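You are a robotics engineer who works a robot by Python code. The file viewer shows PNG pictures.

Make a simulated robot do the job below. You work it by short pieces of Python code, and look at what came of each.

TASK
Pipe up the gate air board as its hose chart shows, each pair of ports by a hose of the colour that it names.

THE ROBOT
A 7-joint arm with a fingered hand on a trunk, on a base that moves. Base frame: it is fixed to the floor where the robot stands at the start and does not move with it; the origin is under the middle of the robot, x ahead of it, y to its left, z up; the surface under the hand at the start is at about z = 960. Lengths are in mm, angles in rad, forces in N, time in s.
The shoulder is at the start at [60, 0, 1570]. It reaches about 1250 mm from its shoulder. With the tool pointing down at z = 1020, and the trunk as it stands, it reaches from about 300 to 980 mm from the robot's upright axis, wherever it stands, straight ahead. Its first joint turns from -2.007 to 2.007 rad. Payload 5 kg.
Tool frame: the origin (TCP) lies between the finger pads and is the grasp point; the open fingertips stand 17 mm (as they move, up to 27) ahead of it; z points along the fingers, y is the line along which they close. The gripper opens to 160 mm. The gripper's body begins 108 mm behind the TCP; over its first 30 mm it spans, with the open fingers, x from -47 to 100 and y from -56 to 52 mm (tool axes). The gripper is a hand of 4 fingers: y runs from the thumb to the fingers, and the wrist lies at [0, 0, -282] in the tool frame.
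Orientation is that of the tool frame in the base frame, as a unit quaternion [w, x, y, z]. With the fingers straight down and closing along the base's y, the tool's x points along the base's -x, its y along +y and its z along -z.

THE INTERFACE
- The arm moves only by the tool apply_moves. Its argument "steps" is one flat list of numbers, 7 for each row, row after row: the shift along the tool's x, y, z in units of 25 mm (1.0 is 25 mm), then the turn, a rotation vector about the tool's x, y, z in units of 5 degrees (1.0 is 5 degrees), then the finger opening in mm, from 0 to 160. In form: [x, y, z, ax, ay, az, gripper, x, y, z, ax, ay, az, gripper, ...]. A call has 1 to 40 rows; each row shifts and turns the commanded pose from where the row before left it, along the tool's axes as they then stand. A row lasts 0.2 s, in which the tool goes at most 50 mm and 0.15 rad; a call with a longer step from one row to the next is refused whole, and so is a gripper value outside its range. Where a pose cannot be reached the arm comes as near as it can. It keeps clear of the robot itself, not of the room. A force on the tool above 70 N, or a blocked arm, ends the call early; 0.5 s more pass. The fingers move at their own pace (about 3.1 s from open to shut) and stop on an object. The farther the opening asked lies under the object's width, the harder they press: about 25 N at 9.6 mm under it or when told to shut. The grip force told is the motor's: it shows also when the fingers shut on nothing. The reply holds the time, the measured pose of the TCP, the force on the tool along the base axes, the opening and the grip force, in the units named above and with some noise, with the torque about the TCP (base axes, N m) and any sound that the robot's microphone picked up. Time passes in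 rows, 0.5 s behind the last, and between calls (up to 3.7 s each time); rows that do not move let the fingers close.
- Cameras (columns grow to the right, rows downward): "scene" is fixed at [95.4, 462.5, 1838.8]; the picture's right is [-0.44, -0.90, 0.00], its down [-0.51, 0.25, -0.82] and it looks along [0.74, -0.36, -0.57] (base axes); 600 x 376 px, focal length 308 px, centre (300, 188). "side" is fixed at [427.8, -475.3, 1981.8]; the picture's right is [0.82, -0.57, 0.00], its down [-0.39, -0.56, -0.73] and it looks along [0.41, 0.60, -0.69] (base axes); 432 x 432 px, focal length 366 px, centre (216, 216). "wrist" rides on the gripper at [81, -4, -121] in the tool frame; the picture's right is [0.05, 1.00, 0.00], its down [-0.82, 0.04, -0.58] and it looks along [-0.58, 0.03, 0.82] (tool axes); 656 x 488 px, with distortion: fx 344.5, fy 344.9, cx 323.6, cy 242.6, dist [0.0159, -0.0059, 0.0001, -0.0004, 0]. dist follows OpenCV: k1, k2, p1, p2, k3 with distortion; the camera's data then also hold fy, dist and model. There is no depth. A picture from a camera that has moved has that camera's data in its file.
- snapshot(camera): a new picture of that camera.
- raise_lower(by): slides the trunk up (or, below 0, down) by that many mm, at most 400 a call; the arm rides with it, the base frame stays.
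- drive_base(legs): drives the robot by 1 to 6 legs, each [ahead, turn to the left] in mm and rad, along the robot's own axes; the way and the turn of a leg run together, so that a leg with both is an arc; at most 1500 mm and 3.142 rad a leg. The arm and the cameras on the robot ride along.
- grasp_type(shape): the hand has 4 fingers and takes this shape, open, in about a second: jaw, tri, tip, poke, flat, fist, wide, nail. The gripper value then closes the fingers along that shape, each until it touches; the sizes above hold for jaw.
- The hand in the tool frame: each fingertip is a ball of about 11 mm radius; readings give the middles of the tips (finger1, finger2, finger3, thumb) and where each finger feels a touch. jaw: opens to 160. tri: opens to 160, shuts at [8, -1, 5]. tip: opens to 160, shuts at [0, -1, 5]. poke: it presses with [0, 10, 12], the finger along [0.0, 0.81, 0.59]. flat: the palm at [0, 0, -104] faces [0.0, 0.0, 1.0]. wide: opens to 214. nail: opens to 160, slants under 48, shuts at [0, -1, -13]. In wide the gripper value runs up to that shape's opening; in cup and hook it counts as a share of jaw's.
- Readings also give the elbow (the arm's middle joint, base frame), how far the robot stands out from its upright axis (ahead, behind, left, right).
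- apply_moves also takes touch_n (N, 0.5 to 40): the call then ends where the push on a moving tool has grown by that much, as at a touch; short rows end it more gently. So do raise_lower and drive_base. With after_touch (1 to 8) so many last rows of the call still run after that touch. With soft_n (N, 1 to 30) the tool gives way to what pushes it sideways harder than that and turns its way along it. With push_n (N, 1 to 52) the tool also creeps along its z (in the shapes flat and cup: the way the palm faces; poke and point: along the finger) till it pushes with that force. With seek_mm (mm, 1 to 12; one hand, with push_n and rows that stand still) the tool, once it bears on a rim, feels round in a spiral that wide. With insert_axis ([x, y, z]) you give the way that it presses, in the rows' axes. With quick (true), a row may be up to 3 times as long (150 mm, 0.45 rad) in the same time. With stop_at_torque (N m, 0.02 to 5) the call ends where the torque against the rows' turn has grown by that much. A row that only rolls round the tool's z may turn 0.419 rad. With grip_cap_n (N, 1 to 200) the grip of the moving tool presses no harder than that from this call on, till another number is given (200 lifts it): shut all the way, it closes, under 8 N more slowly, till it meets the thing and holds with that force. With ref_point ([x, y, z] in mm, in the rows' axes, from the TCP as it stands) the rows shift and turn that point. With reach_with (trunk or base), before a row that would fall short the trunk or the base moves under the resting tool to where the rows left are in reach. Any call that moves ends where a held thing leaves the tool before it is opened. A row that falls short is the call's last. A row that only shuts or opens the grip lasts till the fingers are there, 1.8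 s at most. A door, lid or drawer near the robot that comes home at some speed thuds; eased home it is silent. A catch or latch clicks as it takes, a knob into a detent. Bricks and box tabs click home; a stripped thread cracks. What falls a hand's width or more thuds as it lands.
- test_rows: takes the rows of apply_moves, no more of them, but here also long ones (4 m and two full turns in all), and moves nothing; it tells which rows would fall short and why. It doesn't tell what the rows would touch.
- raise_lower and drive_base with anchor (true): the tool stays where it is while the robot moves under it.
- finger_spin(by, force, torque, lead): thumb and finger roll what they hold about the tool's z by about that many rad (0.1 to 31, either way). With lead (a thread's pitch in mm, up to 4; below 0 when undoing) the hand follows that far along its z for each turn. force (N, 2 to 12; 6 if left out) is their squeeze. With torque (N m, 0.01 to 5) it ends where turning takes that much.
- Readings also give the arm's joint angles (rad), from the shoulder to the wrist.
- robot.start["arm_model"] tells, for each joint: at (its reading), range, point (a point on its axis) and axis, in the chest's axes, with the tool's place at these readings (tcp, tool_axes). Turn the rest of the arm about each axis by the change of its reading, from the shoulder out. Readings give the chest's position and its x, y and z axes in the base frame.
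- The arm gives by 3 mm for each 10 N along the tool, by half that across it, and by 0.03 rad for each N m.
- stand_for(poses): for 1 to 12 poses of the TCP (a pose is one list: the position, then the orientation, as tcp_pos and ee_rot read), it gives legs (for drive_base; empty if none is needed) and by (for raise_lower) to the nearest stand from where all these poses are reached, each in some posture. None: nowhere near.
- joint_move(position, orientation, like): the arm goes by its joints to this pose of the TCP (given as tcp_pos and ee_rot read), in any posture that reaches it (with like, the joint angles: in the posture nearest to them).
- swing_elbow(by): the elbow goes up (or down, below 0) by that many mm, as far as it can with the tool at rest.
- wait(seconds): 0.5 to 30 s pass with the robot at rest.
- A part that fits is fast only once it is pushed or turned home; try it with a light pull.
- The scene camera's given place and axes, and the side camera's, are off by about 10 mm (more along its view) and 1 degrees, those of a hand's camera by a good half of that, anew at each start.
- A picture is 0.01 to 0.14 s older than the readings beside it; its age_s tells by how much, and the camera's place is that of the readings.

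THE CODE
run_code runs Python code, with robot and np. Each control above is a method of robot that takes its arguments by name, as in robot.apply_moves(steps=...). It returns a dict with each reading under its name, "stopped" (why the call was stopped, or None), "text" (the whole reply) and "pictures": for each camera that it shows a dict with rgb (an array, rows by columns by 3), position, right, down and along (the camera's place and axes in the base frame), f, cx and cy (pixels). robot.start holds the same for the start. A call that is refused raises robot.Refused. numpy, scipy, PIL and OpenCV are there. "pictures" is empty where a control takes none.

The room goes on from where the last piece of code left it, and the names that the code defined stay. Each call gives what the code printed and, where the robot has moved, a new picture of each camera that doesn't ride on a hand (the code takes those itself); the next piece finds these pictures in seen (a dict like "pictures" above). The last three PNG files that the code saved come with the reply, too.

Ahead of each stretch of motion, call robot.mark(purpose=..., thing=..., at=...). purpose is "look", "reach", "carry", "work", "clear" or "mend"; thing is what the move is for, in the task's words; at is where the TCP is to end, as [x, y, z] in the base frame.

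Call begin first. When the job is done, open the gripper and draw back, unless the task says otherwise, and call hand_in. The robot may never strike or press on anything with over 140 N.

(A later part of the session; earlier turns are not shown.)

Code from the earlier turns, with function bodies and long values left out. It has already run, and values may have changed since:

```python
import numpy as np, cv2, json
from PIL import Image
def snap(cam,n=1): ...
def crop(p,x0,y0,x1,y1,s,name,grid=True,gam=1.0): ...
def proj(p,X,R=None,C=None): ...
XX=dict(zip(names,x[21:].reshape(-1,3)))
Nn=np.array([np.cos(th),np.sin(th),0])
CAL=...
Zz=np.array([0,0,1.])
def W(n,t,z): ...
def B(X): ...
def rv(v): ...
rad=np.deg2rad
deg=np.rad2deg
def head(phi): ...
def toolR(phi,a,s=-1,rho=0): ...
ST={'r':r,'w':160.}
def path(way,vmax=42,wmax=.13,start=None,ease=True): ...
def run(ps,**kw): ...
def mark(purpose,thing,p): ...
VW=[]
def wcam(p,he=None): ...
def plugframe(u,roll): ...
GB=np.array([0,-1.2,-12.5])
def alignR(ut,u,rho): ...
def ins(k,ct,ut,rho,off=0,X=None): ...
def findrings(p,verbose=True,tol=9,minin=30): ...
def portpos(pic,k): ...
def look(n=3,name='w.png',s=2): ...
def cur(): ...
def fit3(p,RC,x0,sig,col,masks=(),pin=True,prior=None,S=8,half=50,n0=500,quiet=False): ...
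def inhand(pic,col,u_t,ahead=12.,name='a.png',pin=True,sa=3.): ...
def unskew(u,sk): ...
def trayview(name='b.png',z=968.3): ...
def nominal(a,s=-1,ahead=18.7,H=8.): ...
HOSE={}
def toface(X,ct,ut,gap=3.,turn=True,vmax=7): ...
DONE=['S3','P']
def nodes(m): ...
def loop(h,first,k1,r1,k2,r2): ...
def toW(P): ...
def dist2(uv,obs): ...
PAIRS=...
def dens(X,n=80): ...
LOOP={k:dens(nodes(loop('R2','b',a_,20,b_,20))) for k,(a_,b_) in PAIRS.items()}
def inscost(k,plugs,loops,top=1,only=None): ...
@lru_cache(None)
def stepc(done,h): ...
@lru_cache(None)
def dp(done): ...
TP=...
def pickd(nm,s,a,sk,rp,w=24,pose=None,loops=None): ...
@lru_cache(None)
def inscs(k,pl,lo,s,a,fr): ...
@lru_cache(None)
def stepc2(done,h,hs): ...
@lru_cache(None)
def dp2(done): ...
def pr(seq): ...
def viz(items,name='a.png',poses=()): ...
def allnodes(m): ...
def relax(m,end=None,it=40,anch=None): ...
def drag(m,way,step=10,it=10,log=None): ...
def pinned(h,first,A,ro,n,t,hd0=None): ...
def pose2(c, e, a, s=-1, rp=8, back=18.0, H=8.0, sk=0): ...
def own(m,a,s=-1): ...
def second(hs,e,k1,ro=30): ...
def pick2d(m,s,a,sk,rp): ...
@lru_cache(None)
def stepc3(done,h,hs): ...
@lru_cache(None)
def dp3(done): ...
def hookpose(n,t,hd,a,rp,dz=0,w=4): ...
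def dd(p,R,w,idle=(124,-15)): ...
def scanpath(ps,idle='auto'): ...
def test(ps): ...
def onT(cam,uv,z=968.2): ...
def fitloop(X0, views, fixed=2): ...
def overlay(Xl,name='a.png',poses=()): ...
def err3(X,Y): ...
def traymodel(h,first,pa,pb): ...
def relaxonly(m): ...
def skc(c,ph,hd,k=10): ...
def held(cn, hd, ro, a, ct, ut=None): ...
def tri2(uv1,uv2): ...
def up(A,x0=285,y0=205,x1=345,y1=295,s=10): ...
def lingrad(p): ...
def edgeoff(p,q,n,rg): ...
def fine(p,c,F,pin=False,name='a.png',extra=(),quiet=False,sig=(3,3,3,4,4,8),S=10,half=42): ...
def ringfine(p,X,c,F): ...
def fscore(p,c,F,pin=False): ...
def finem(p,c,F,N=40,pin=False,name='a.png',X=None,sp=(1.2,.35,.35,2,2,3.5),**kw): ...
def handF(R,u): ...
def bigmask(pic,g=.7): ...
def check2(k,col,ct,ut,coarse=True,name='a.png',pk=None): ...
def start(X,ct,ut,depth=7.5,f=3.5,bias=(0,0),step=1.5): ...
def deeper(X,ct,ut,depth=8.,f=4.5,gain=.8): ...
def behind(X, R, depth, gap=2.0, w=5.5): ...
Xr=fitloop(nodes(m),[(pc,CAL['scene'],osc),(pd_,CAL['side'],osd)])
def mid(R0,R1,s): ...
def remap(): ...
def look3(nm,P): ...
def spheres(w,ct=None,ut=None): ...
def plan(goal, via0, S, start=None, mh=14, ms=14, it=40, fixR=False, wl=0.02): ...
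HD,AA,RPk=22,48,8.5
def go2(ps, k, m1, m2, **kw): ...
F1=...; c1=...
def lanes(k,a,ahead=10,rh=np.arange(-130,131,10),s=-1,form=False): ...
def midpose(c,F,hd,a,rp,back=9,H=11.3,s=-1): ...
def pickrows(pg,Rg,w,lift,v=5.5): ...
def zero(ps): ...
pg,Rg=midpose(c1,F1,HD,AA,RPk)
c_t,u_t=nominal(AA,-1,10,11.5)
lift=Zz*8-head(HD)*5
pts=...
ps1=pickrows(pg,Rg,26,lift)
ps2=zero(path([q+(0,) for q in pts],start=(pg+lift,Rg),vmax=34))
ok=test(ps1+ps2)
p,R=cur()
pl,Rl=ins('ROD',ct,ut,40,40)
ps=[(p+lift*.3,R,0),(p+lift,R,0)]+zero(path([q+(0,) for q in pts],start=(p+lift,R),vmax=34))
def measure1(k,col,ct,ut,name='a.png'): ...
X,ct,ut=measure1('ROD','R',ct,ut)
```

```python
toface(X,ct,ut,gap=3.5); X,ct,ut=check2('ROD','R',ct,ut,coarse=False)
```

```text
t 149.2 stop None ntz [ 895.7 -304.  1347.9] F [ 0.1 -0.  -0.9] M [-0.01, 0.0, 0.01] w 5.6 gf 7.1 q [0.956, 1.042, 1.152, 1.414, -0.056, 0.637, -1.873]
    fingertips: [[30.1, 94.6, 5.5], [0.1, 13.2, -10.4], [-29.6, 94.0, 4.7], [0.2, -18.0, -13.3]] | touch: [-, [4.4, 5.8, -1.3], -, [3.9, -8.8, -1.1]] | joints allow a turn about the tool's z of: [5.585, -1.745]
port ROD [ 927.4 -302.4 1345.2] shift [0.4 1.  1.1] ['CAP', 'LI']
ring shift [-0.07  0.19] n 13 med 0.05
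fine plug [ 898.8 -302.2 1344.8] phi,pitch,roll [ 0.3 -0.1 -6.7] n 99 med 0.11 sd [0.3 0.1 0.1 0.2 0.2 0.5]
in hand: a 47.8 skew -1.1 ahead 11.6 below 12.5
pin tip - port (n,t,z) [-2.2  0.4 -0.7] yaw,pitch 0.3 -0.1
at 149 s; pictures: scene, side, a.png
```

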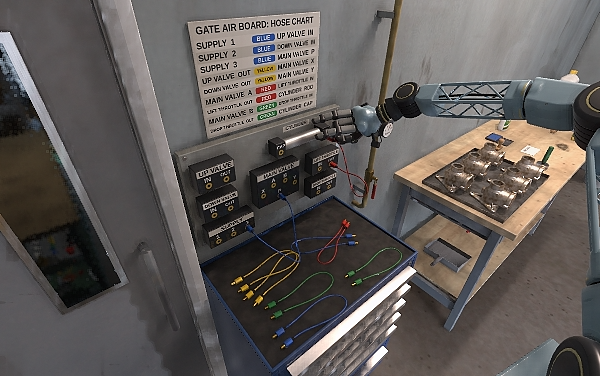

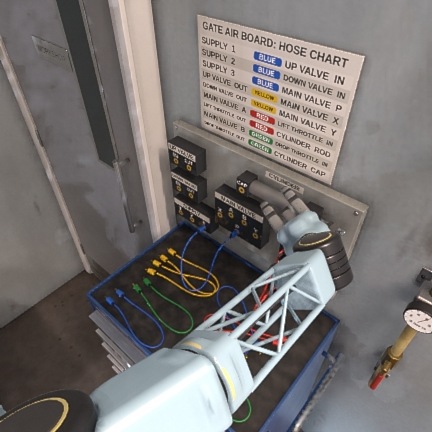

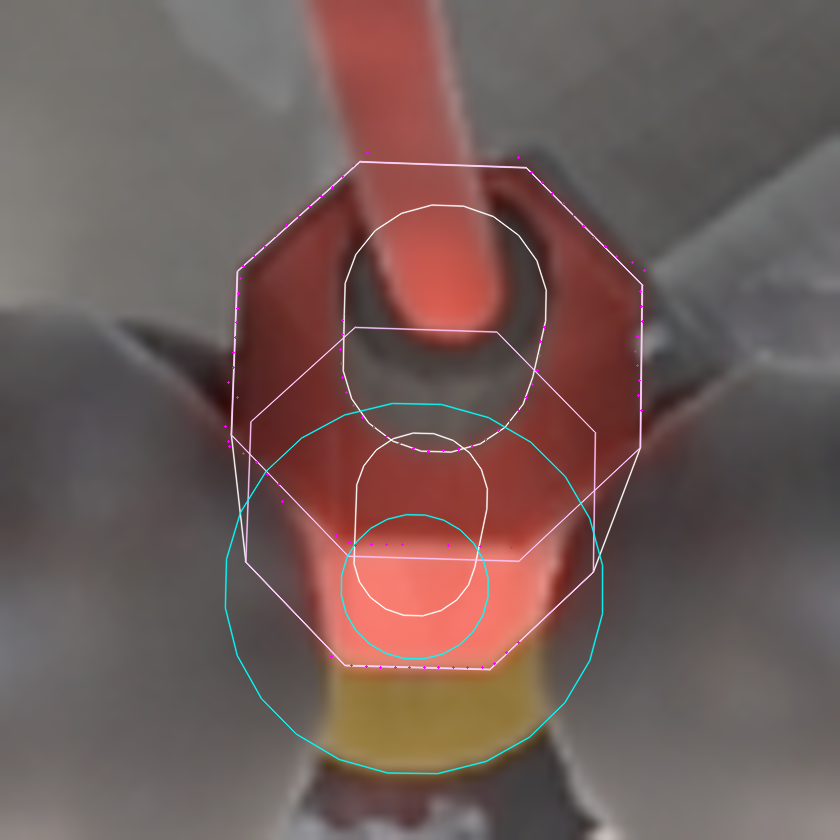

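```python
start(X,ct,ut,depth=8.,f=3.5,bias=(.1,-.1)); X,ct,ut=check2('ROD','R',ct,ut,coarse=False)
```

```text
t 151.1 stop stopped in row 7: the force on the tool changed by as much as was asked; the commanded pose now lies on the row's line, as far along as the tool got ntz [ 901.8 -305.4 1349.2] F [ 0.6 -0.4  0.3] M [0.01, -0.01, -0.01] w 5.6 gf 13.3 q [0.944, 1.047, 1.148, 1.395, -0.059, 0.642, -1.869]
    fingertips: [[30.1, 94.6, 5.5], [0.1, 13.2, -10.4], [-29.6, 94.0, 4.7], [0.2, -18.0, -13.3]] | touch: [-, [4.3, 5.5, -0.6], -, [4.4, -10.2, -0.6]] | joints allow a turn about the tool's z of: [5.585, -1.745] | stopped in row 7: the force on the tool changed by as much as was asked; the commanded pose now lies on the row's line, as far along as the tool got
depth about 4.3
port ROD [ 927.5 -302.9 1345. ] shift [0.5 0.5 0.8] ['CAP', 'LI']
ring hidden 11
fine plug [ 904.2 -303.8 1345.3] phi,pitch,roll [ 1.3 -0.2 -6.2] n 92 med 0.15 sd [0.3 0.1 0.1 0.2 0.2 0.5]
in hand: a 46.9 skew -0.3 ahead 11.2 below 12.4
pin tip - port (n,t,z) [ 3.1 -0.2  0.2] yaw,pitch 1.3 -0.2
at 151 s; pictures: scene, side, a.png
```

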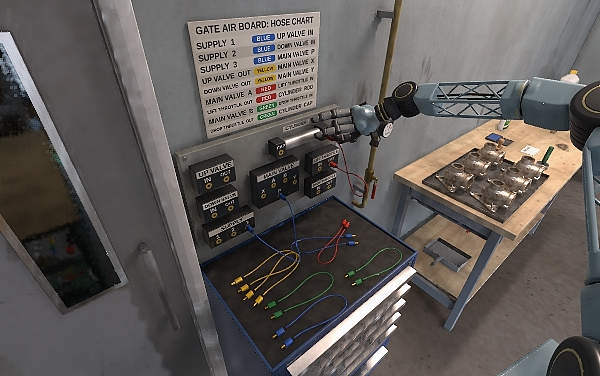

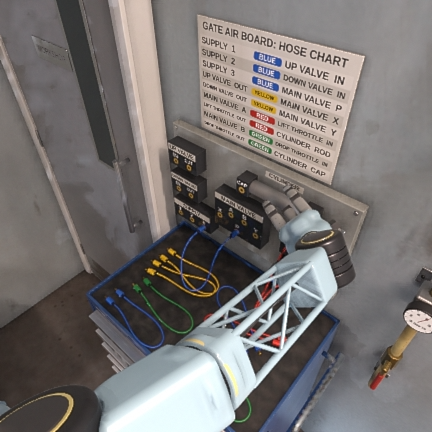

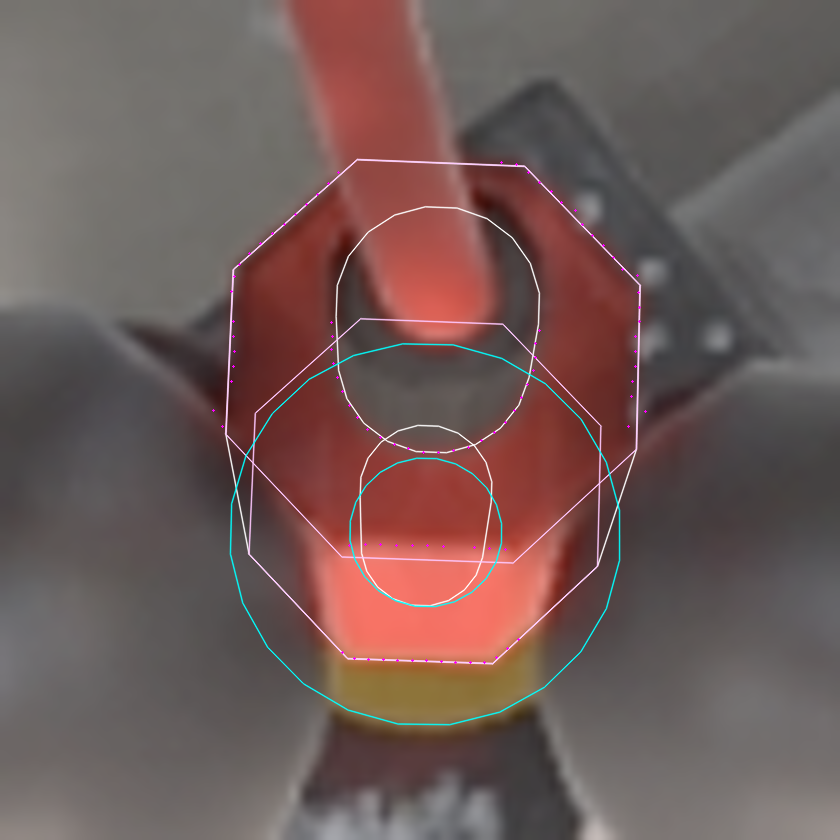

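```python
mark('work','red hose plug into CYLINDER ROD',cur()[0]+Nn*5)
deeper(X,ct,ut,depth=9.5,f=10,gain=.6); X,ct,ut=check2('ROD','R',ct,ut,coarse=False)
def behind(X,R,depth,gap=2.,s=-1):
    corner=np.array([7.4*s,-.8,.3]); return X+Nn*(depth-38.4-gap)-R@corner
def getbehind(X,ct,ut,depth,s=-1):
    p,R=cur(); pb=behind(X,R,depth,2.5,s); d=pb-p; dn=d@Nn; dl=d-Nn*dn; print('shift',B(d).round(1))
    return [(p-Nn*.7,R,18),(p-Nn*2,R,18),(p+Nn*dn*.5+dl*.6,R,18),(pb,R,16),(pb,R,5.5)]
def seat(k,col,depth,name='a.png'):
    pk=look(6); findrings(pk,False); X=portpos(pk,k); p,R=pk['tcp']; F=handF(R,Nn); F0=plugframe(Nn,0); ro=deg(np.arctan2(F[:,1]@F0[:,2],F[:,1]@F0[:,1]))
    c_,F_,_=fit3(pk,wcam(pk),np.r_[X+Nn*(depth-26.4),0,0,ro],(2.5,.7,.7,3,3,6),col,bigmask(pk),False,n0=250,quiet=True); c_,F_=fine(pk,c_,F_,name=name,sig=(2,2,2,3,3,5))
    print('tip-port',B(c_+F_[:,0]*26.4-X).round(1),'back face in tool',(R.T@(c_-F_[:,0]*12-p)).round(1),'pinch y',((pk['tips'][1]+pk['tips'][3])[1]/2+1.4).round(1)); return X,c_,F_
```

```text
t 152.5 stop None ntz [ 906.6 -303.4 1349.4] F [-5.  -0.5 -0.8] M [0.0, 0.02, -0.04] w 5.7 gf 17.4 q [0.93, 1.051, 1.143, 1.379, -0.061, 0.649, -1.866]
    fingertips: [[30.3, 94.0, 4.2], [0.1, 13.2, -10.4], [-29.6, 94.0, 4.7], [0.2, -18.0, -13.3]] | touch: [-, [4.0, 5.9, -1.8], -, [4.4, -10.0, -1.6]] | joints allow a turn about the tool's z of: [5.585, -1.745]
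port ROD [ 926.  -301.6 1344.3] shift [-1.1  1.8  0.2] ['CAP', 'LI']
ring hidden 8
fine plug [ 906.1 -301.9 1345.1] phi,pitch,roll [ 0.3 -0.3 -6.5] n 96 med 0.13 sd [0.3 0.1 0.1 0.2 0.2 0.5]
in hand: a 47.6 skew -1.1 ahead 10.3 below 12.4
pin tip - port (n,t,z) [ 6.6 -0.2  0.6] yaw,pitch 0.3 -0.3
at 153 s; pictures: scene, side, a.png
```

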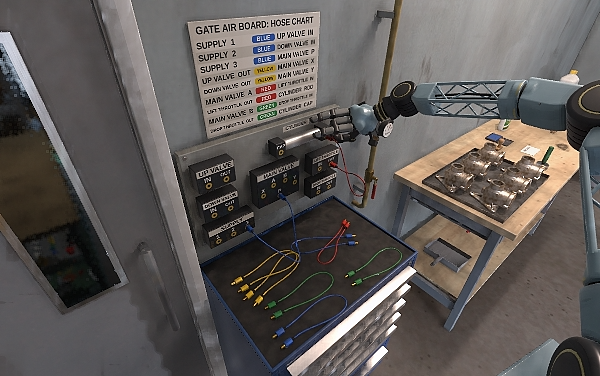

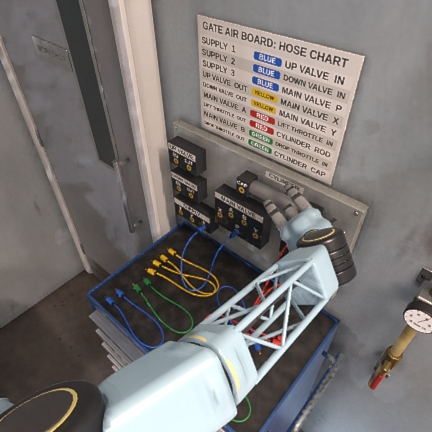

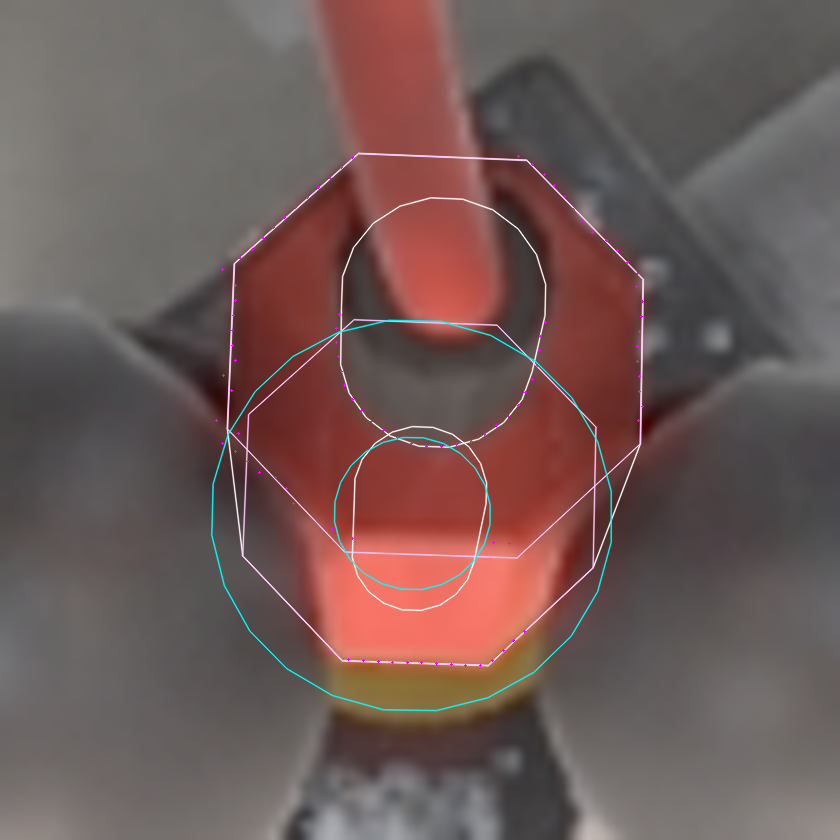

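```python
def upv(R,ut): up=np.array([0,0,-1.])+ut*ut[2]; return R@up/np.linalg.norm(up)
def getbehind(ct,ut,s=-1,raise_=1.):
    p,R=cur(); back=p+R@(ct-ut*12); pb=back-Nn*3.5+upv(R,ut)*raise_-R@np.array([7.4*s,-.8,.3]); d=pb-p; dn=d@Nn; dl=d-Nn*dn; print('shift',B(d).round(1))
    return [(p-Nn*1,R,18),(p-Nn*2.5,R,18),(p+Nn*dn*.5+dl*.6,R,18),(pb,R,16),(pb,R,5.5)]
def pushhome(X,c_,F_,s=-1,raise_=1.,f=14,extra=3.5):
    p,R=cur(); back=c_-F_[:,0]*12; depth=(c_+F_[:,0]*26.4-X)@Nn; yc=(VW[-1]['tips'][1]+VW[-1]['tips'][3])[1]/2+1.4
    d=back+upv(R,R.T@Nn)*raise_-(p+R@np.array([7.4*s,np.clip(yc,-1.2,0),.3])); gap=d@Nn; d-=Nn*gap; tot=gap+14.2-depth+extra; print('gap',gap.round(1),'side',B(d).round(1),'push',tot.round(1))
    ks=np.linspace(0,tot,int(tot/1.5)+2)[1:]; r=run([(p+d+Nn*k,R,ST['w']) for k in ks]+[(p+d+Nn*tot,R,ST['w'])],touch_n=f); return 'snap' in r['text']
run(getbehind(ct,ut),grip_cap_n=17); X,c_,F_=seat('ROD','R',6.8)
```

```text
shift [-19.    3.9  -6.3]
t 156.0 stop None ntz [ 890.  -299.3 1344.1] F [0.  0.  0.2] M [-0.01, -0.02, -0.02] w 5.4 gf 0.0 q [0.97, 1.042, 1.157, 1.442, -0.058, 0.618, -1.874]
    fingertips: [[30.4, 124.9, -14.4], [0.3, 12.8, -12.1], [-29.5, 122.6, -13.1], [-0.1, -15.6, -14.3]] | joints allow a turn about the tool's z of: [5.585, -1.745]
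port ROD [ 927.1 -302.8 1345.3] shift [0.  0.5 1.1] ['CAP', 'LI']
fine plug [ 911.1 -302.6 1345.2] phi,pitch,roll [-0.7  0.7 -7.2] n 44 med 0.21 sd [0.6 0.3 0.2 0.8 0.6 1.1]
tip-port [10.4 -0.1  0.2] back face in tool [-9.5 -1.1  5.3] pinch y 0.0
at 156 s; pictures: scene, side, w.png, a.png
```

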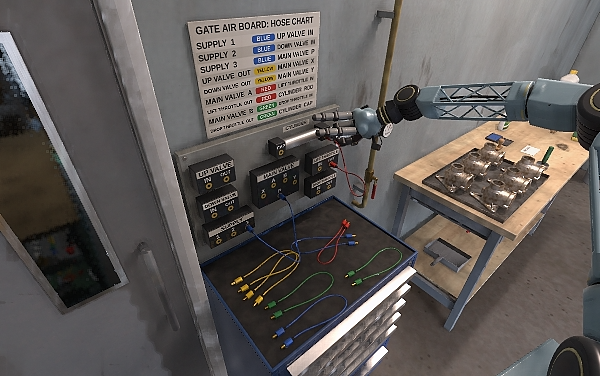

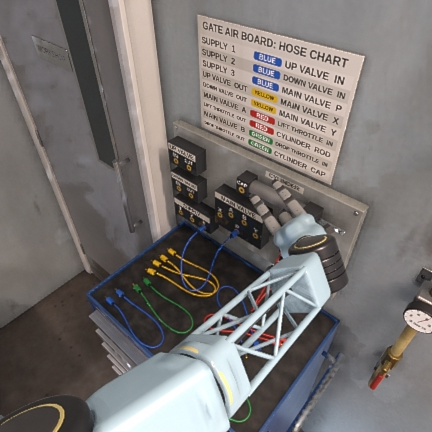

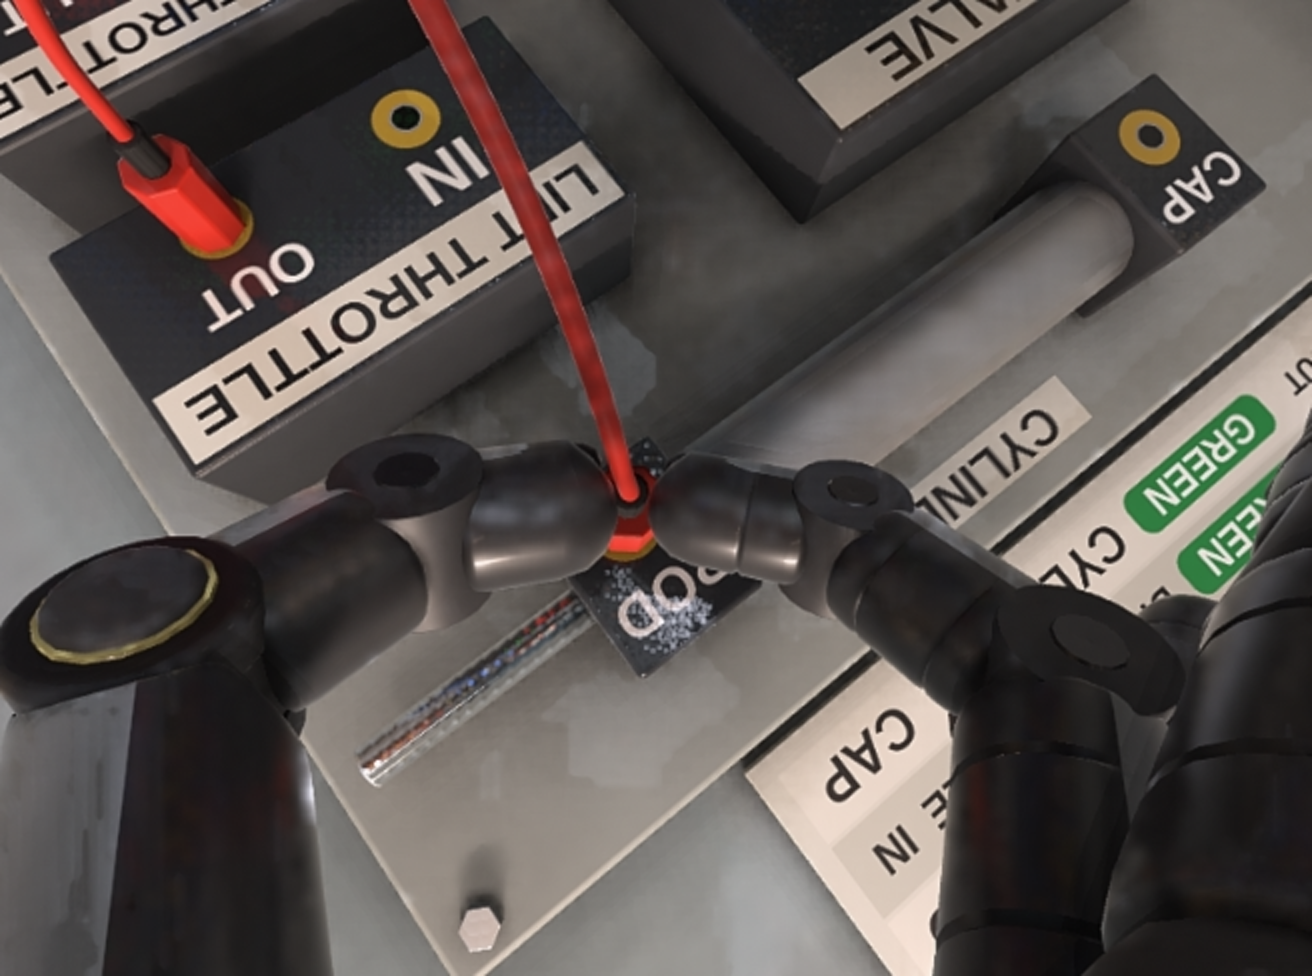

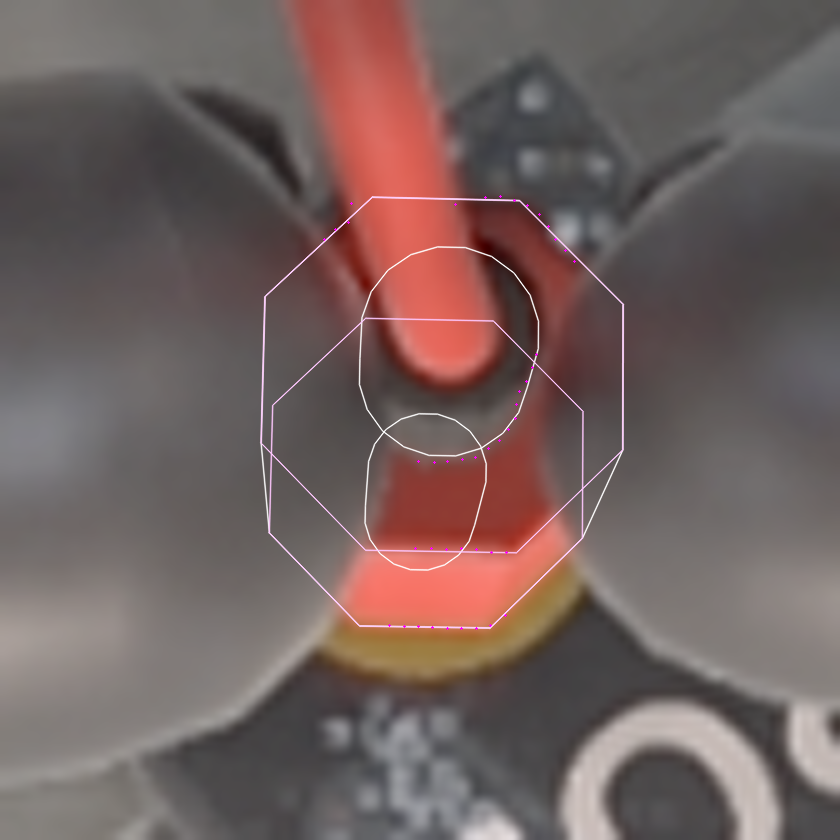

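```python
def atdepth(X,c_,F_,depth):
    C=wcam(VW[-1])[1]; d=(c_-C); d/=d@Nn; return c_+d*(depth-(c_+F_[:,0]*26.4-X)@Nn)
c_=atdepth(X,c_,F_,6.8); ok=pushhome(X,c_,F_); print(ok); X,c_,F_=seat('ROD','R',14)
```

```text
gap 1.3 side [-0.  -0.4 -1.1] push 12.2
t 158.7 stop stopped in row 10: the force on the tool changed by as much as was asked; the commanded pose now lies on the row's line, as far along as the tool got ntz [ 895.2 -302.4 1342.4] F [-6.3 -0.9 -0.5] M [0.02, 0.01, -0.06] w 5.3 gf 0.1 q [0.958, 1.049, 1.152, 1.422, -0.061, 0.623, -1.873]
    fingertips: [[30.4, 124.9, -14.4], [-0.9, 12.6, -11.0], [-29.5, 122.6, -13.1], [-1.3, -15.0, -13.9]] | touch: [-, -, -, [-7.2, -6.3, -2.1]] | joints allow a turn about the tool's z of: [5.585, -1.745] | stopped in row 10: the force on the tool changed by as much as was asked; the commanded pose now lies on the row's line, as far along as the tool got
False
port ROD [ 927.  -303.5 1344.9] shift [-0.1 -0.2  0.7] ['CAP', 'LI']
fine plug [ 913.  -304.1 1344.4] phi,pitch,roll [  1.7   2.  -11.9] n 42 med 0.11 sd [0.5 0.2 0.1 0.5 0.4 1.1]
tip-port [12.4  0.2  0.4] back face in tool [-7.2  0.1  3. ] pinch y 0.2
at 159 s; pictures: scene, side, w.png, a.png
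```

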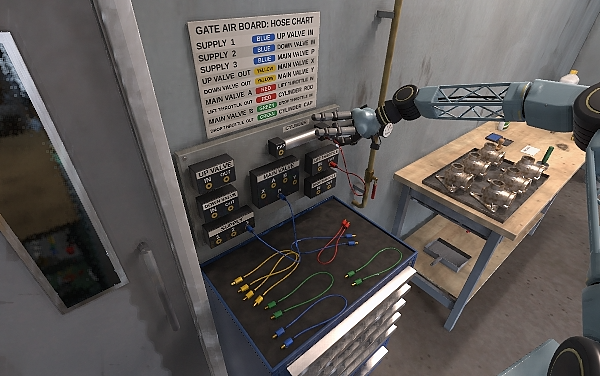

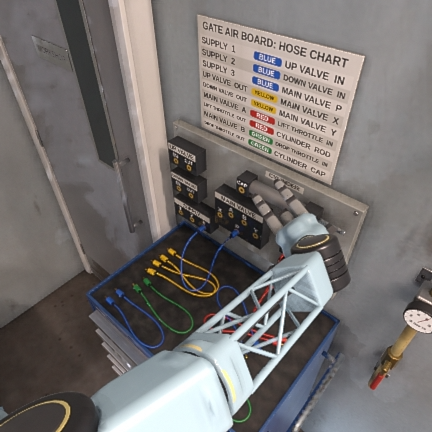

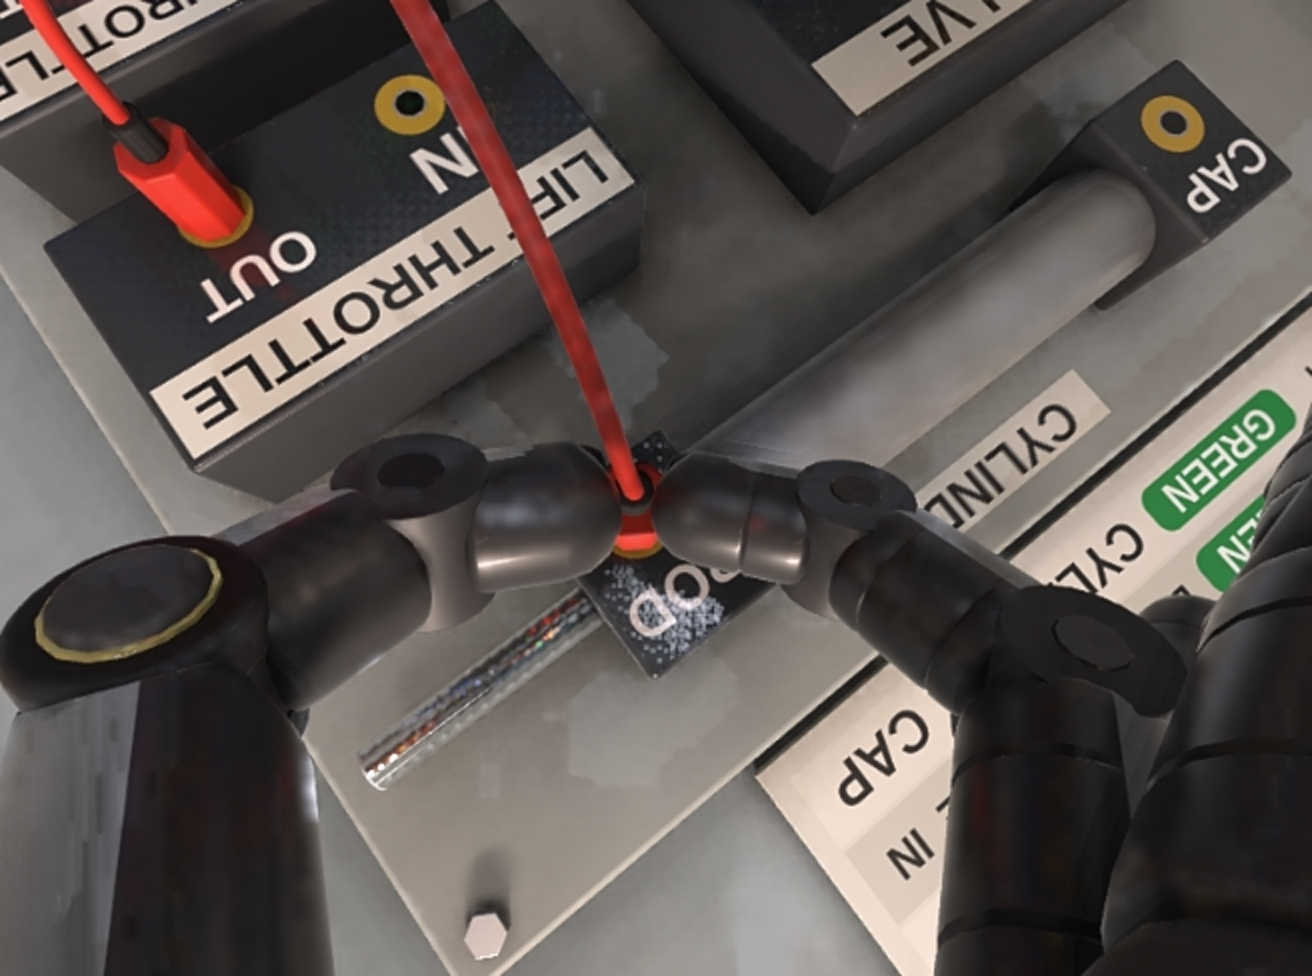

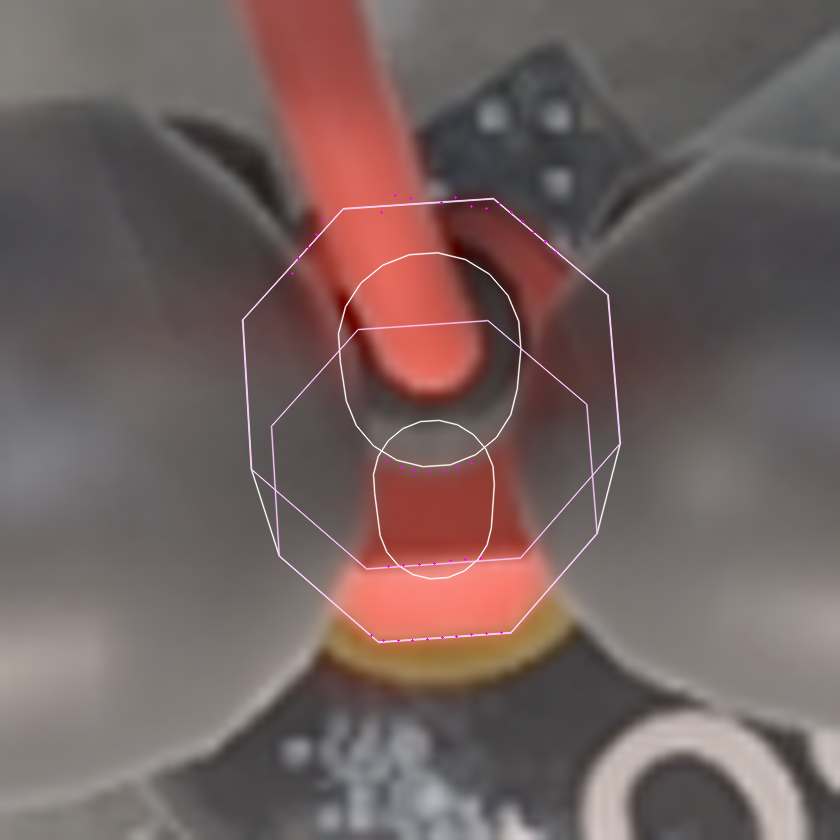

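```python
p,R=cur(); q=p-R[:,1]*.3
r=run([(q+Nn*k,R,5.5) for k in(1.3,2.6,3.9,5.2,6.2,6.2)],touch_n=17); X,c_,F_=seat('ROD','R',14)
```

```text
t 160.1 stop None ntz [ 897.3 -302.7 1341.6] F [-12.3  -1.3   0.4] M [0.02, -0.03, -0.07] w 5.7 gf 0.1 q [0.949, 1.052, 1.147, 1.41, -0.063, 0.628, -1.871]
    fingertips: [[30.4, 124.9, -14.4], [0.6, 13.2, -12.0], [-29.5, 122.6, -13.1], [-1.3, -15.0, -13.9]] | touch: [-, [-4.4, 6.6, -2.7], -, [-8.0, -5.3, -1.8]] | joints allow a turn about the tool's z of: [5.585, -1.745] | heard: snap
port ROD [ 926.7 -303.2 1344.4] shift [-0.3  0.2  0.2] ['CAP', 'LI']
fine plug [ 912.3 -304.9 1345.3] phi,pitch,roll [  4.4   6.2 -11.9] n 40 med 0.25 sd [0.6 0.2 0.1 0.5 0.4 1.2]
tip-port [11.8  0.3  3.8] back face in tool [-4.9 -0.2  0.1] pinch y 0.5
at 160 s; pictures: scene, side, w.png, a.png
```

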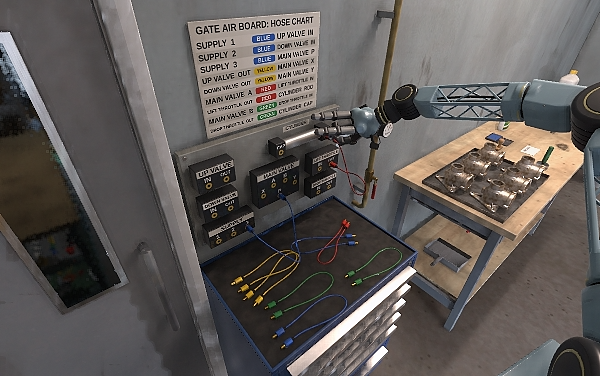

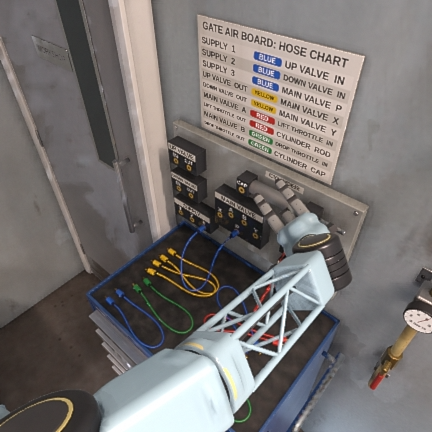

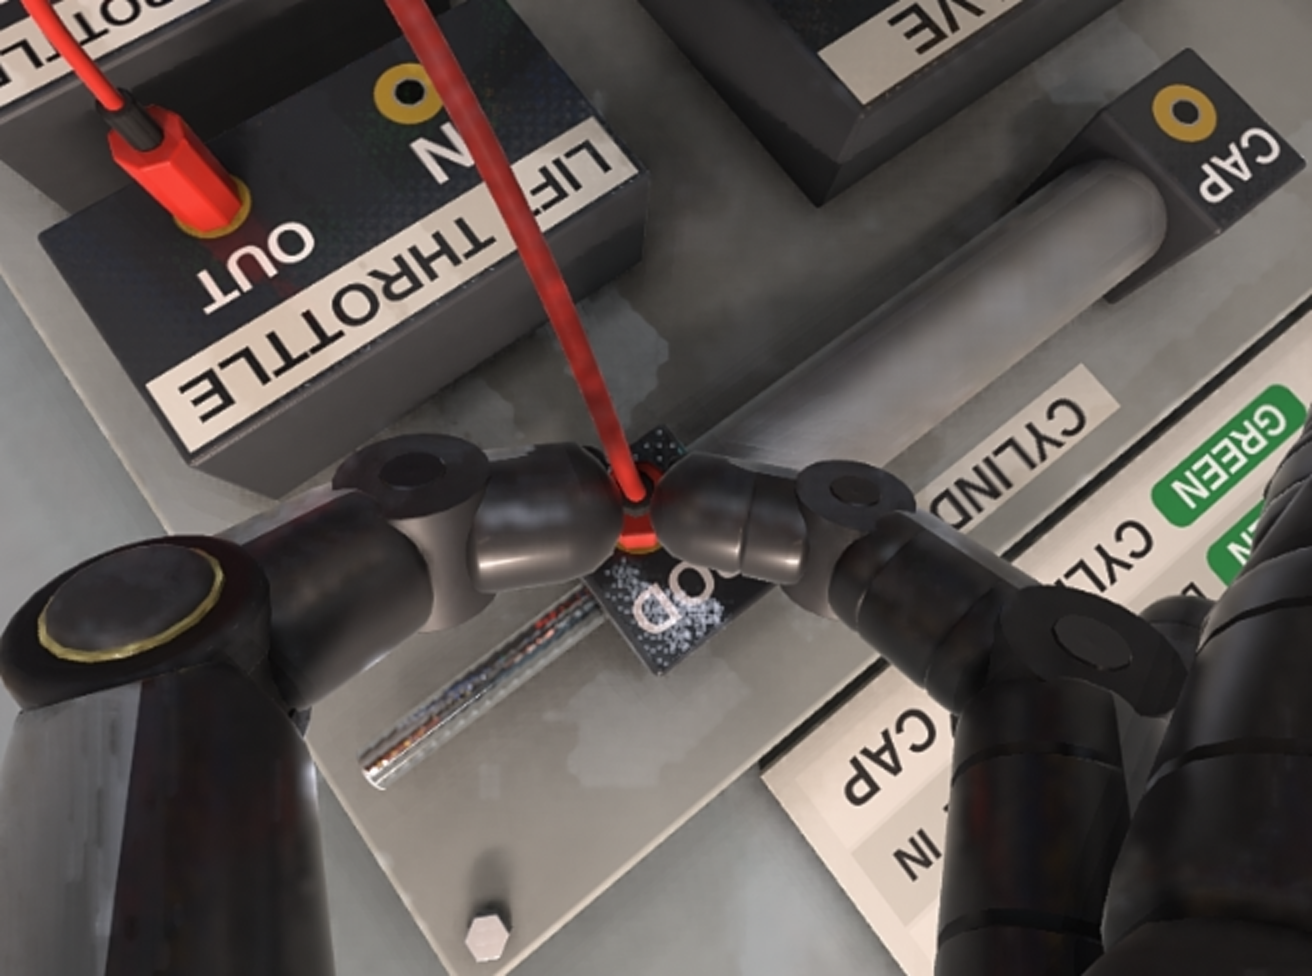

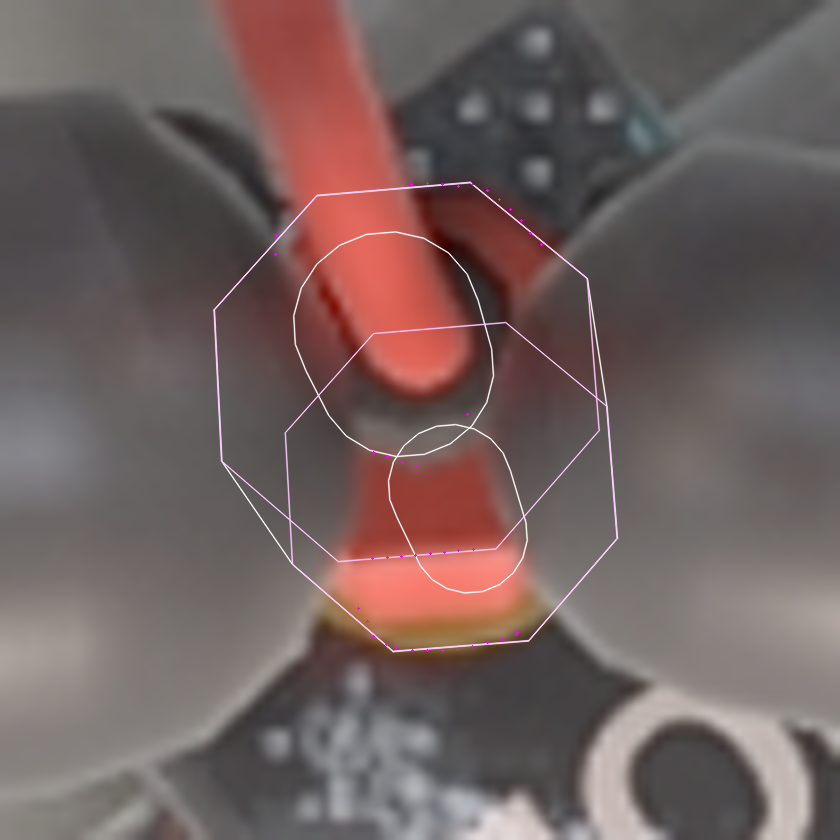

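```python
DONE.append('ROD')
pc=snap('scene',8); pd_=snap('side',8)
a=crop(pc,290,110,400,250,6,None); b=crop(pd_,210,220,350,360,6,None)
Image.fromarray(np.hstack([a,b])).save('a.png'); trayview('b.png')
```

```text
at 160 s; pictures: a.png, b.png
```

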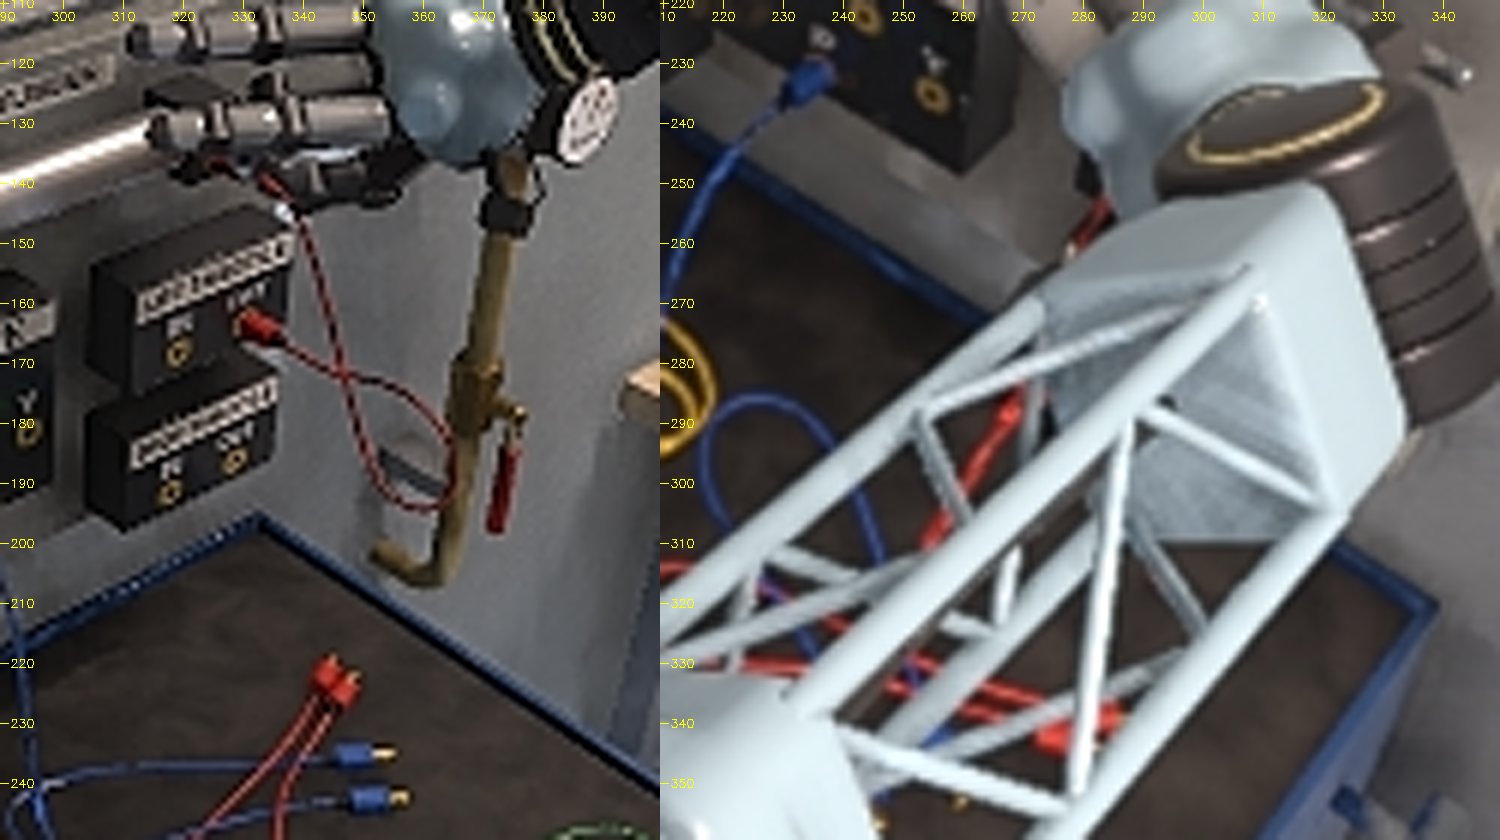

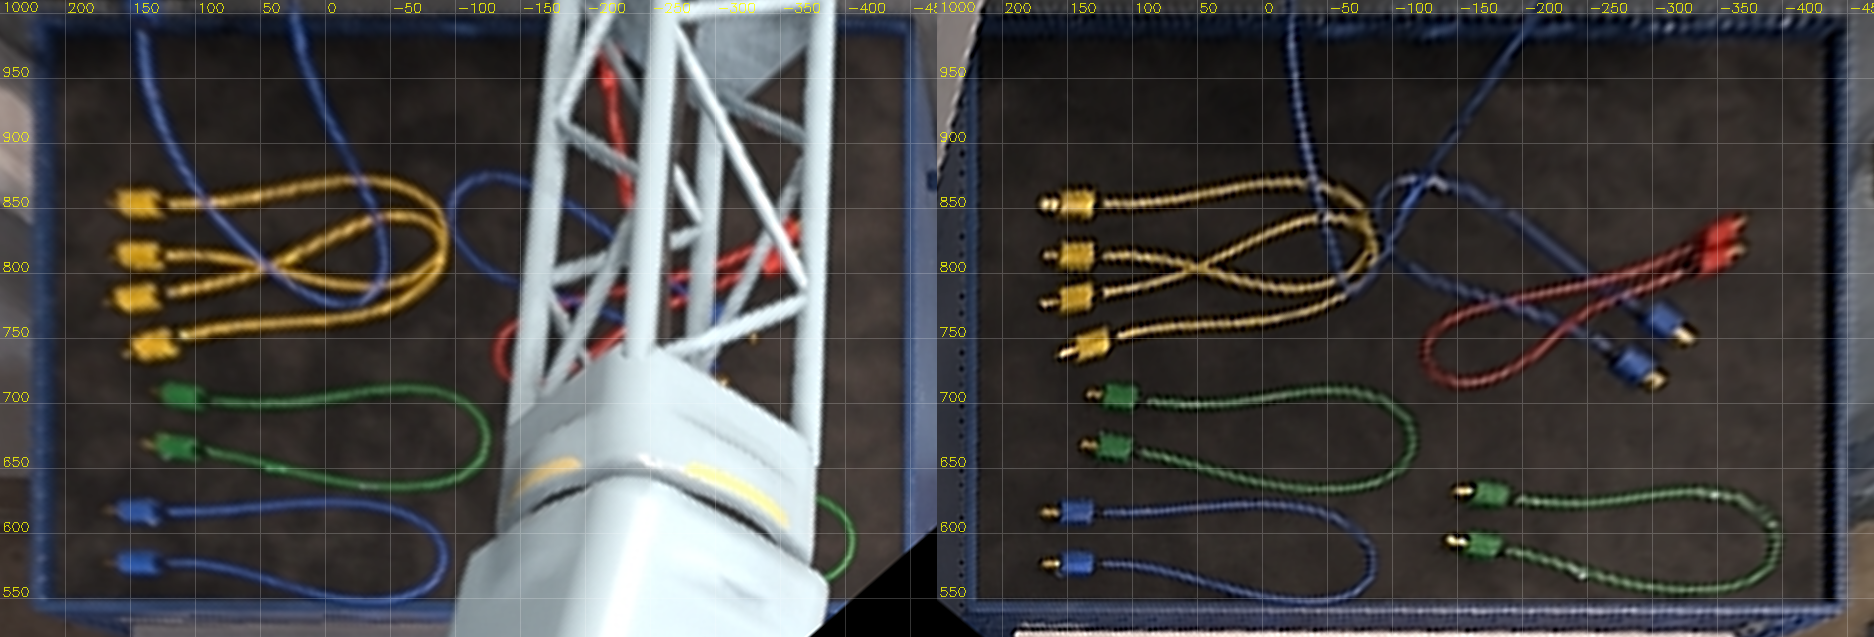

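```python
osc=np.array([(290,350),(345,375),(400,390),(440,425),(455,470),(440,505),(410,505),(378,478),(355,420),(335,330),(312,250),(295,205)])/6+[290,110]-.5
o=[]
for r1 in(30,55,80):
    for r2 in range(-150,181,30):
        X_=nodes(loop('R1','b','LO',r1,'ROD',r2)); o.append((dist2(proj(pc,toW(X_),*CAL['scene']),osc).mean(),r1,r2,X_))
o.sort(key=lambda x:x[0]); print([(round(x[0],1),)+x[1:3] for x in o[:5]])
XL=fitloop(o[0][3],[(pc,CAL['scene'],osc)]); print(XL[::6].round().tolist())
HOSE.pop('R1',None); HOSE['LR']=XL; LOOP['LR']=XL; remap()
TP.update({'R2a':(830,-350,-70),'R2b':(811,-347,-72),'Y2b':(746,133,99)}); TP.pop('R1a'); TP.pop('R1b')
LOOP.update({k:dens(nodes(loop('B1','b',a_,20,b_,20))) for k,(a_,b_) in PAIRS.items() if k!='LR'})
for k,v in LOOP.items(): print(k,v[::10].round().astype(int).tolist())
```

```text
[(np.float64(1.6), 30, 180), (np.float64(1.7), 80, 180), (np.float64(1.8), 30, 150), (np.float64(1.8), 55, 120), (np.float64(1.8), 55, 180)]
rms px 0.15 length 501.0
[[915.0, -343.0, 1213.0], [876.0, -341.0, 1212.0], [841.0, -333.0, 1221.0], [808.0, -325.0, 1235.0], [772.0, -320.0, 1245.0], [733.0, -312.0, 1240.0], [715.0, -297.0, 1217.0], [730.0, -282.0, 1205.0], [765.0, -280.0, 1224.0], [789.0, -286.0, 1254.0], [811.0, -294.0, 1285.0], [836.0, -301.0, 1315.0], [865.0, -307.0, 1338.0], [902.0, -306.0, 1346.0]]
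SU [[915, 157, 1104], [851, 160, 1112], [794, 175, 1136], [739, 176, 1165], [716, 134, 1197], [766, 123, 1229], [813, 139, 1269], [859, 152, 1309]]
SD [[915, 102, 1104], [852, 115, 1103], [804, 155, 1102], [748, 182, 1097], [710, 144, 1099], [758, 125, 1129], [808, 138, 1166], [858, 152, 1201]]
DY [[915, 98, 1214], [854, 85, 1200], [810, 58, 1166], [775, 24, 1125], [760, -27, 1096], [786, -78, 1121], [818, -117, 1159], [860, -149, 1193]]
UX [[915, 98, 1324], [854, 99, 1306], [808, 109, 1264], [769, 121, 1216], [736, 103, 1169], [757, 46, 1165], [802, 5, 1181], [857, -18, 1199]]
AL [[915, -68, 1230], [854, -77, 1215], [807, -95, 1177], [770, -119, 1132], [753, -166, 1098], [780, -215, 1125], [814, -248, 1166], [859, -274, 1202]]
LR [[915, -343, 1213], [853, -336, 1218], [797, -323, 1239], [733, -312, 1240], [722, -286, 1205], [774, -281, 1234], [811, -294, 1285], [854, -305, 1331]]
BT [[915, -118, 1229], [854, -121, 1211], [810, -119, 1166], [772, -117, 1116], [743, -141, 1069], [764, -199, 1066], [805, -244, 1082], [858, -274, 1098]]
TC [[915, -343, 1103], [857, -322, 1113], [833, -268, 1132], [811, -211, 1147], [774, -182, 1182], [797, -175, 1238], [829, -143, 1283], [862, -112, 1326]]
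SP [[915, 47, 1104], [847, 44, 1099], [792, 21, 1079], [757, -13, 1044], [763, -54, 1007], [807, -75, 1040], [829, -79, 1106], [856, -89, 1162]]
at 160 s; pictures: none, as the robot has not moved
```

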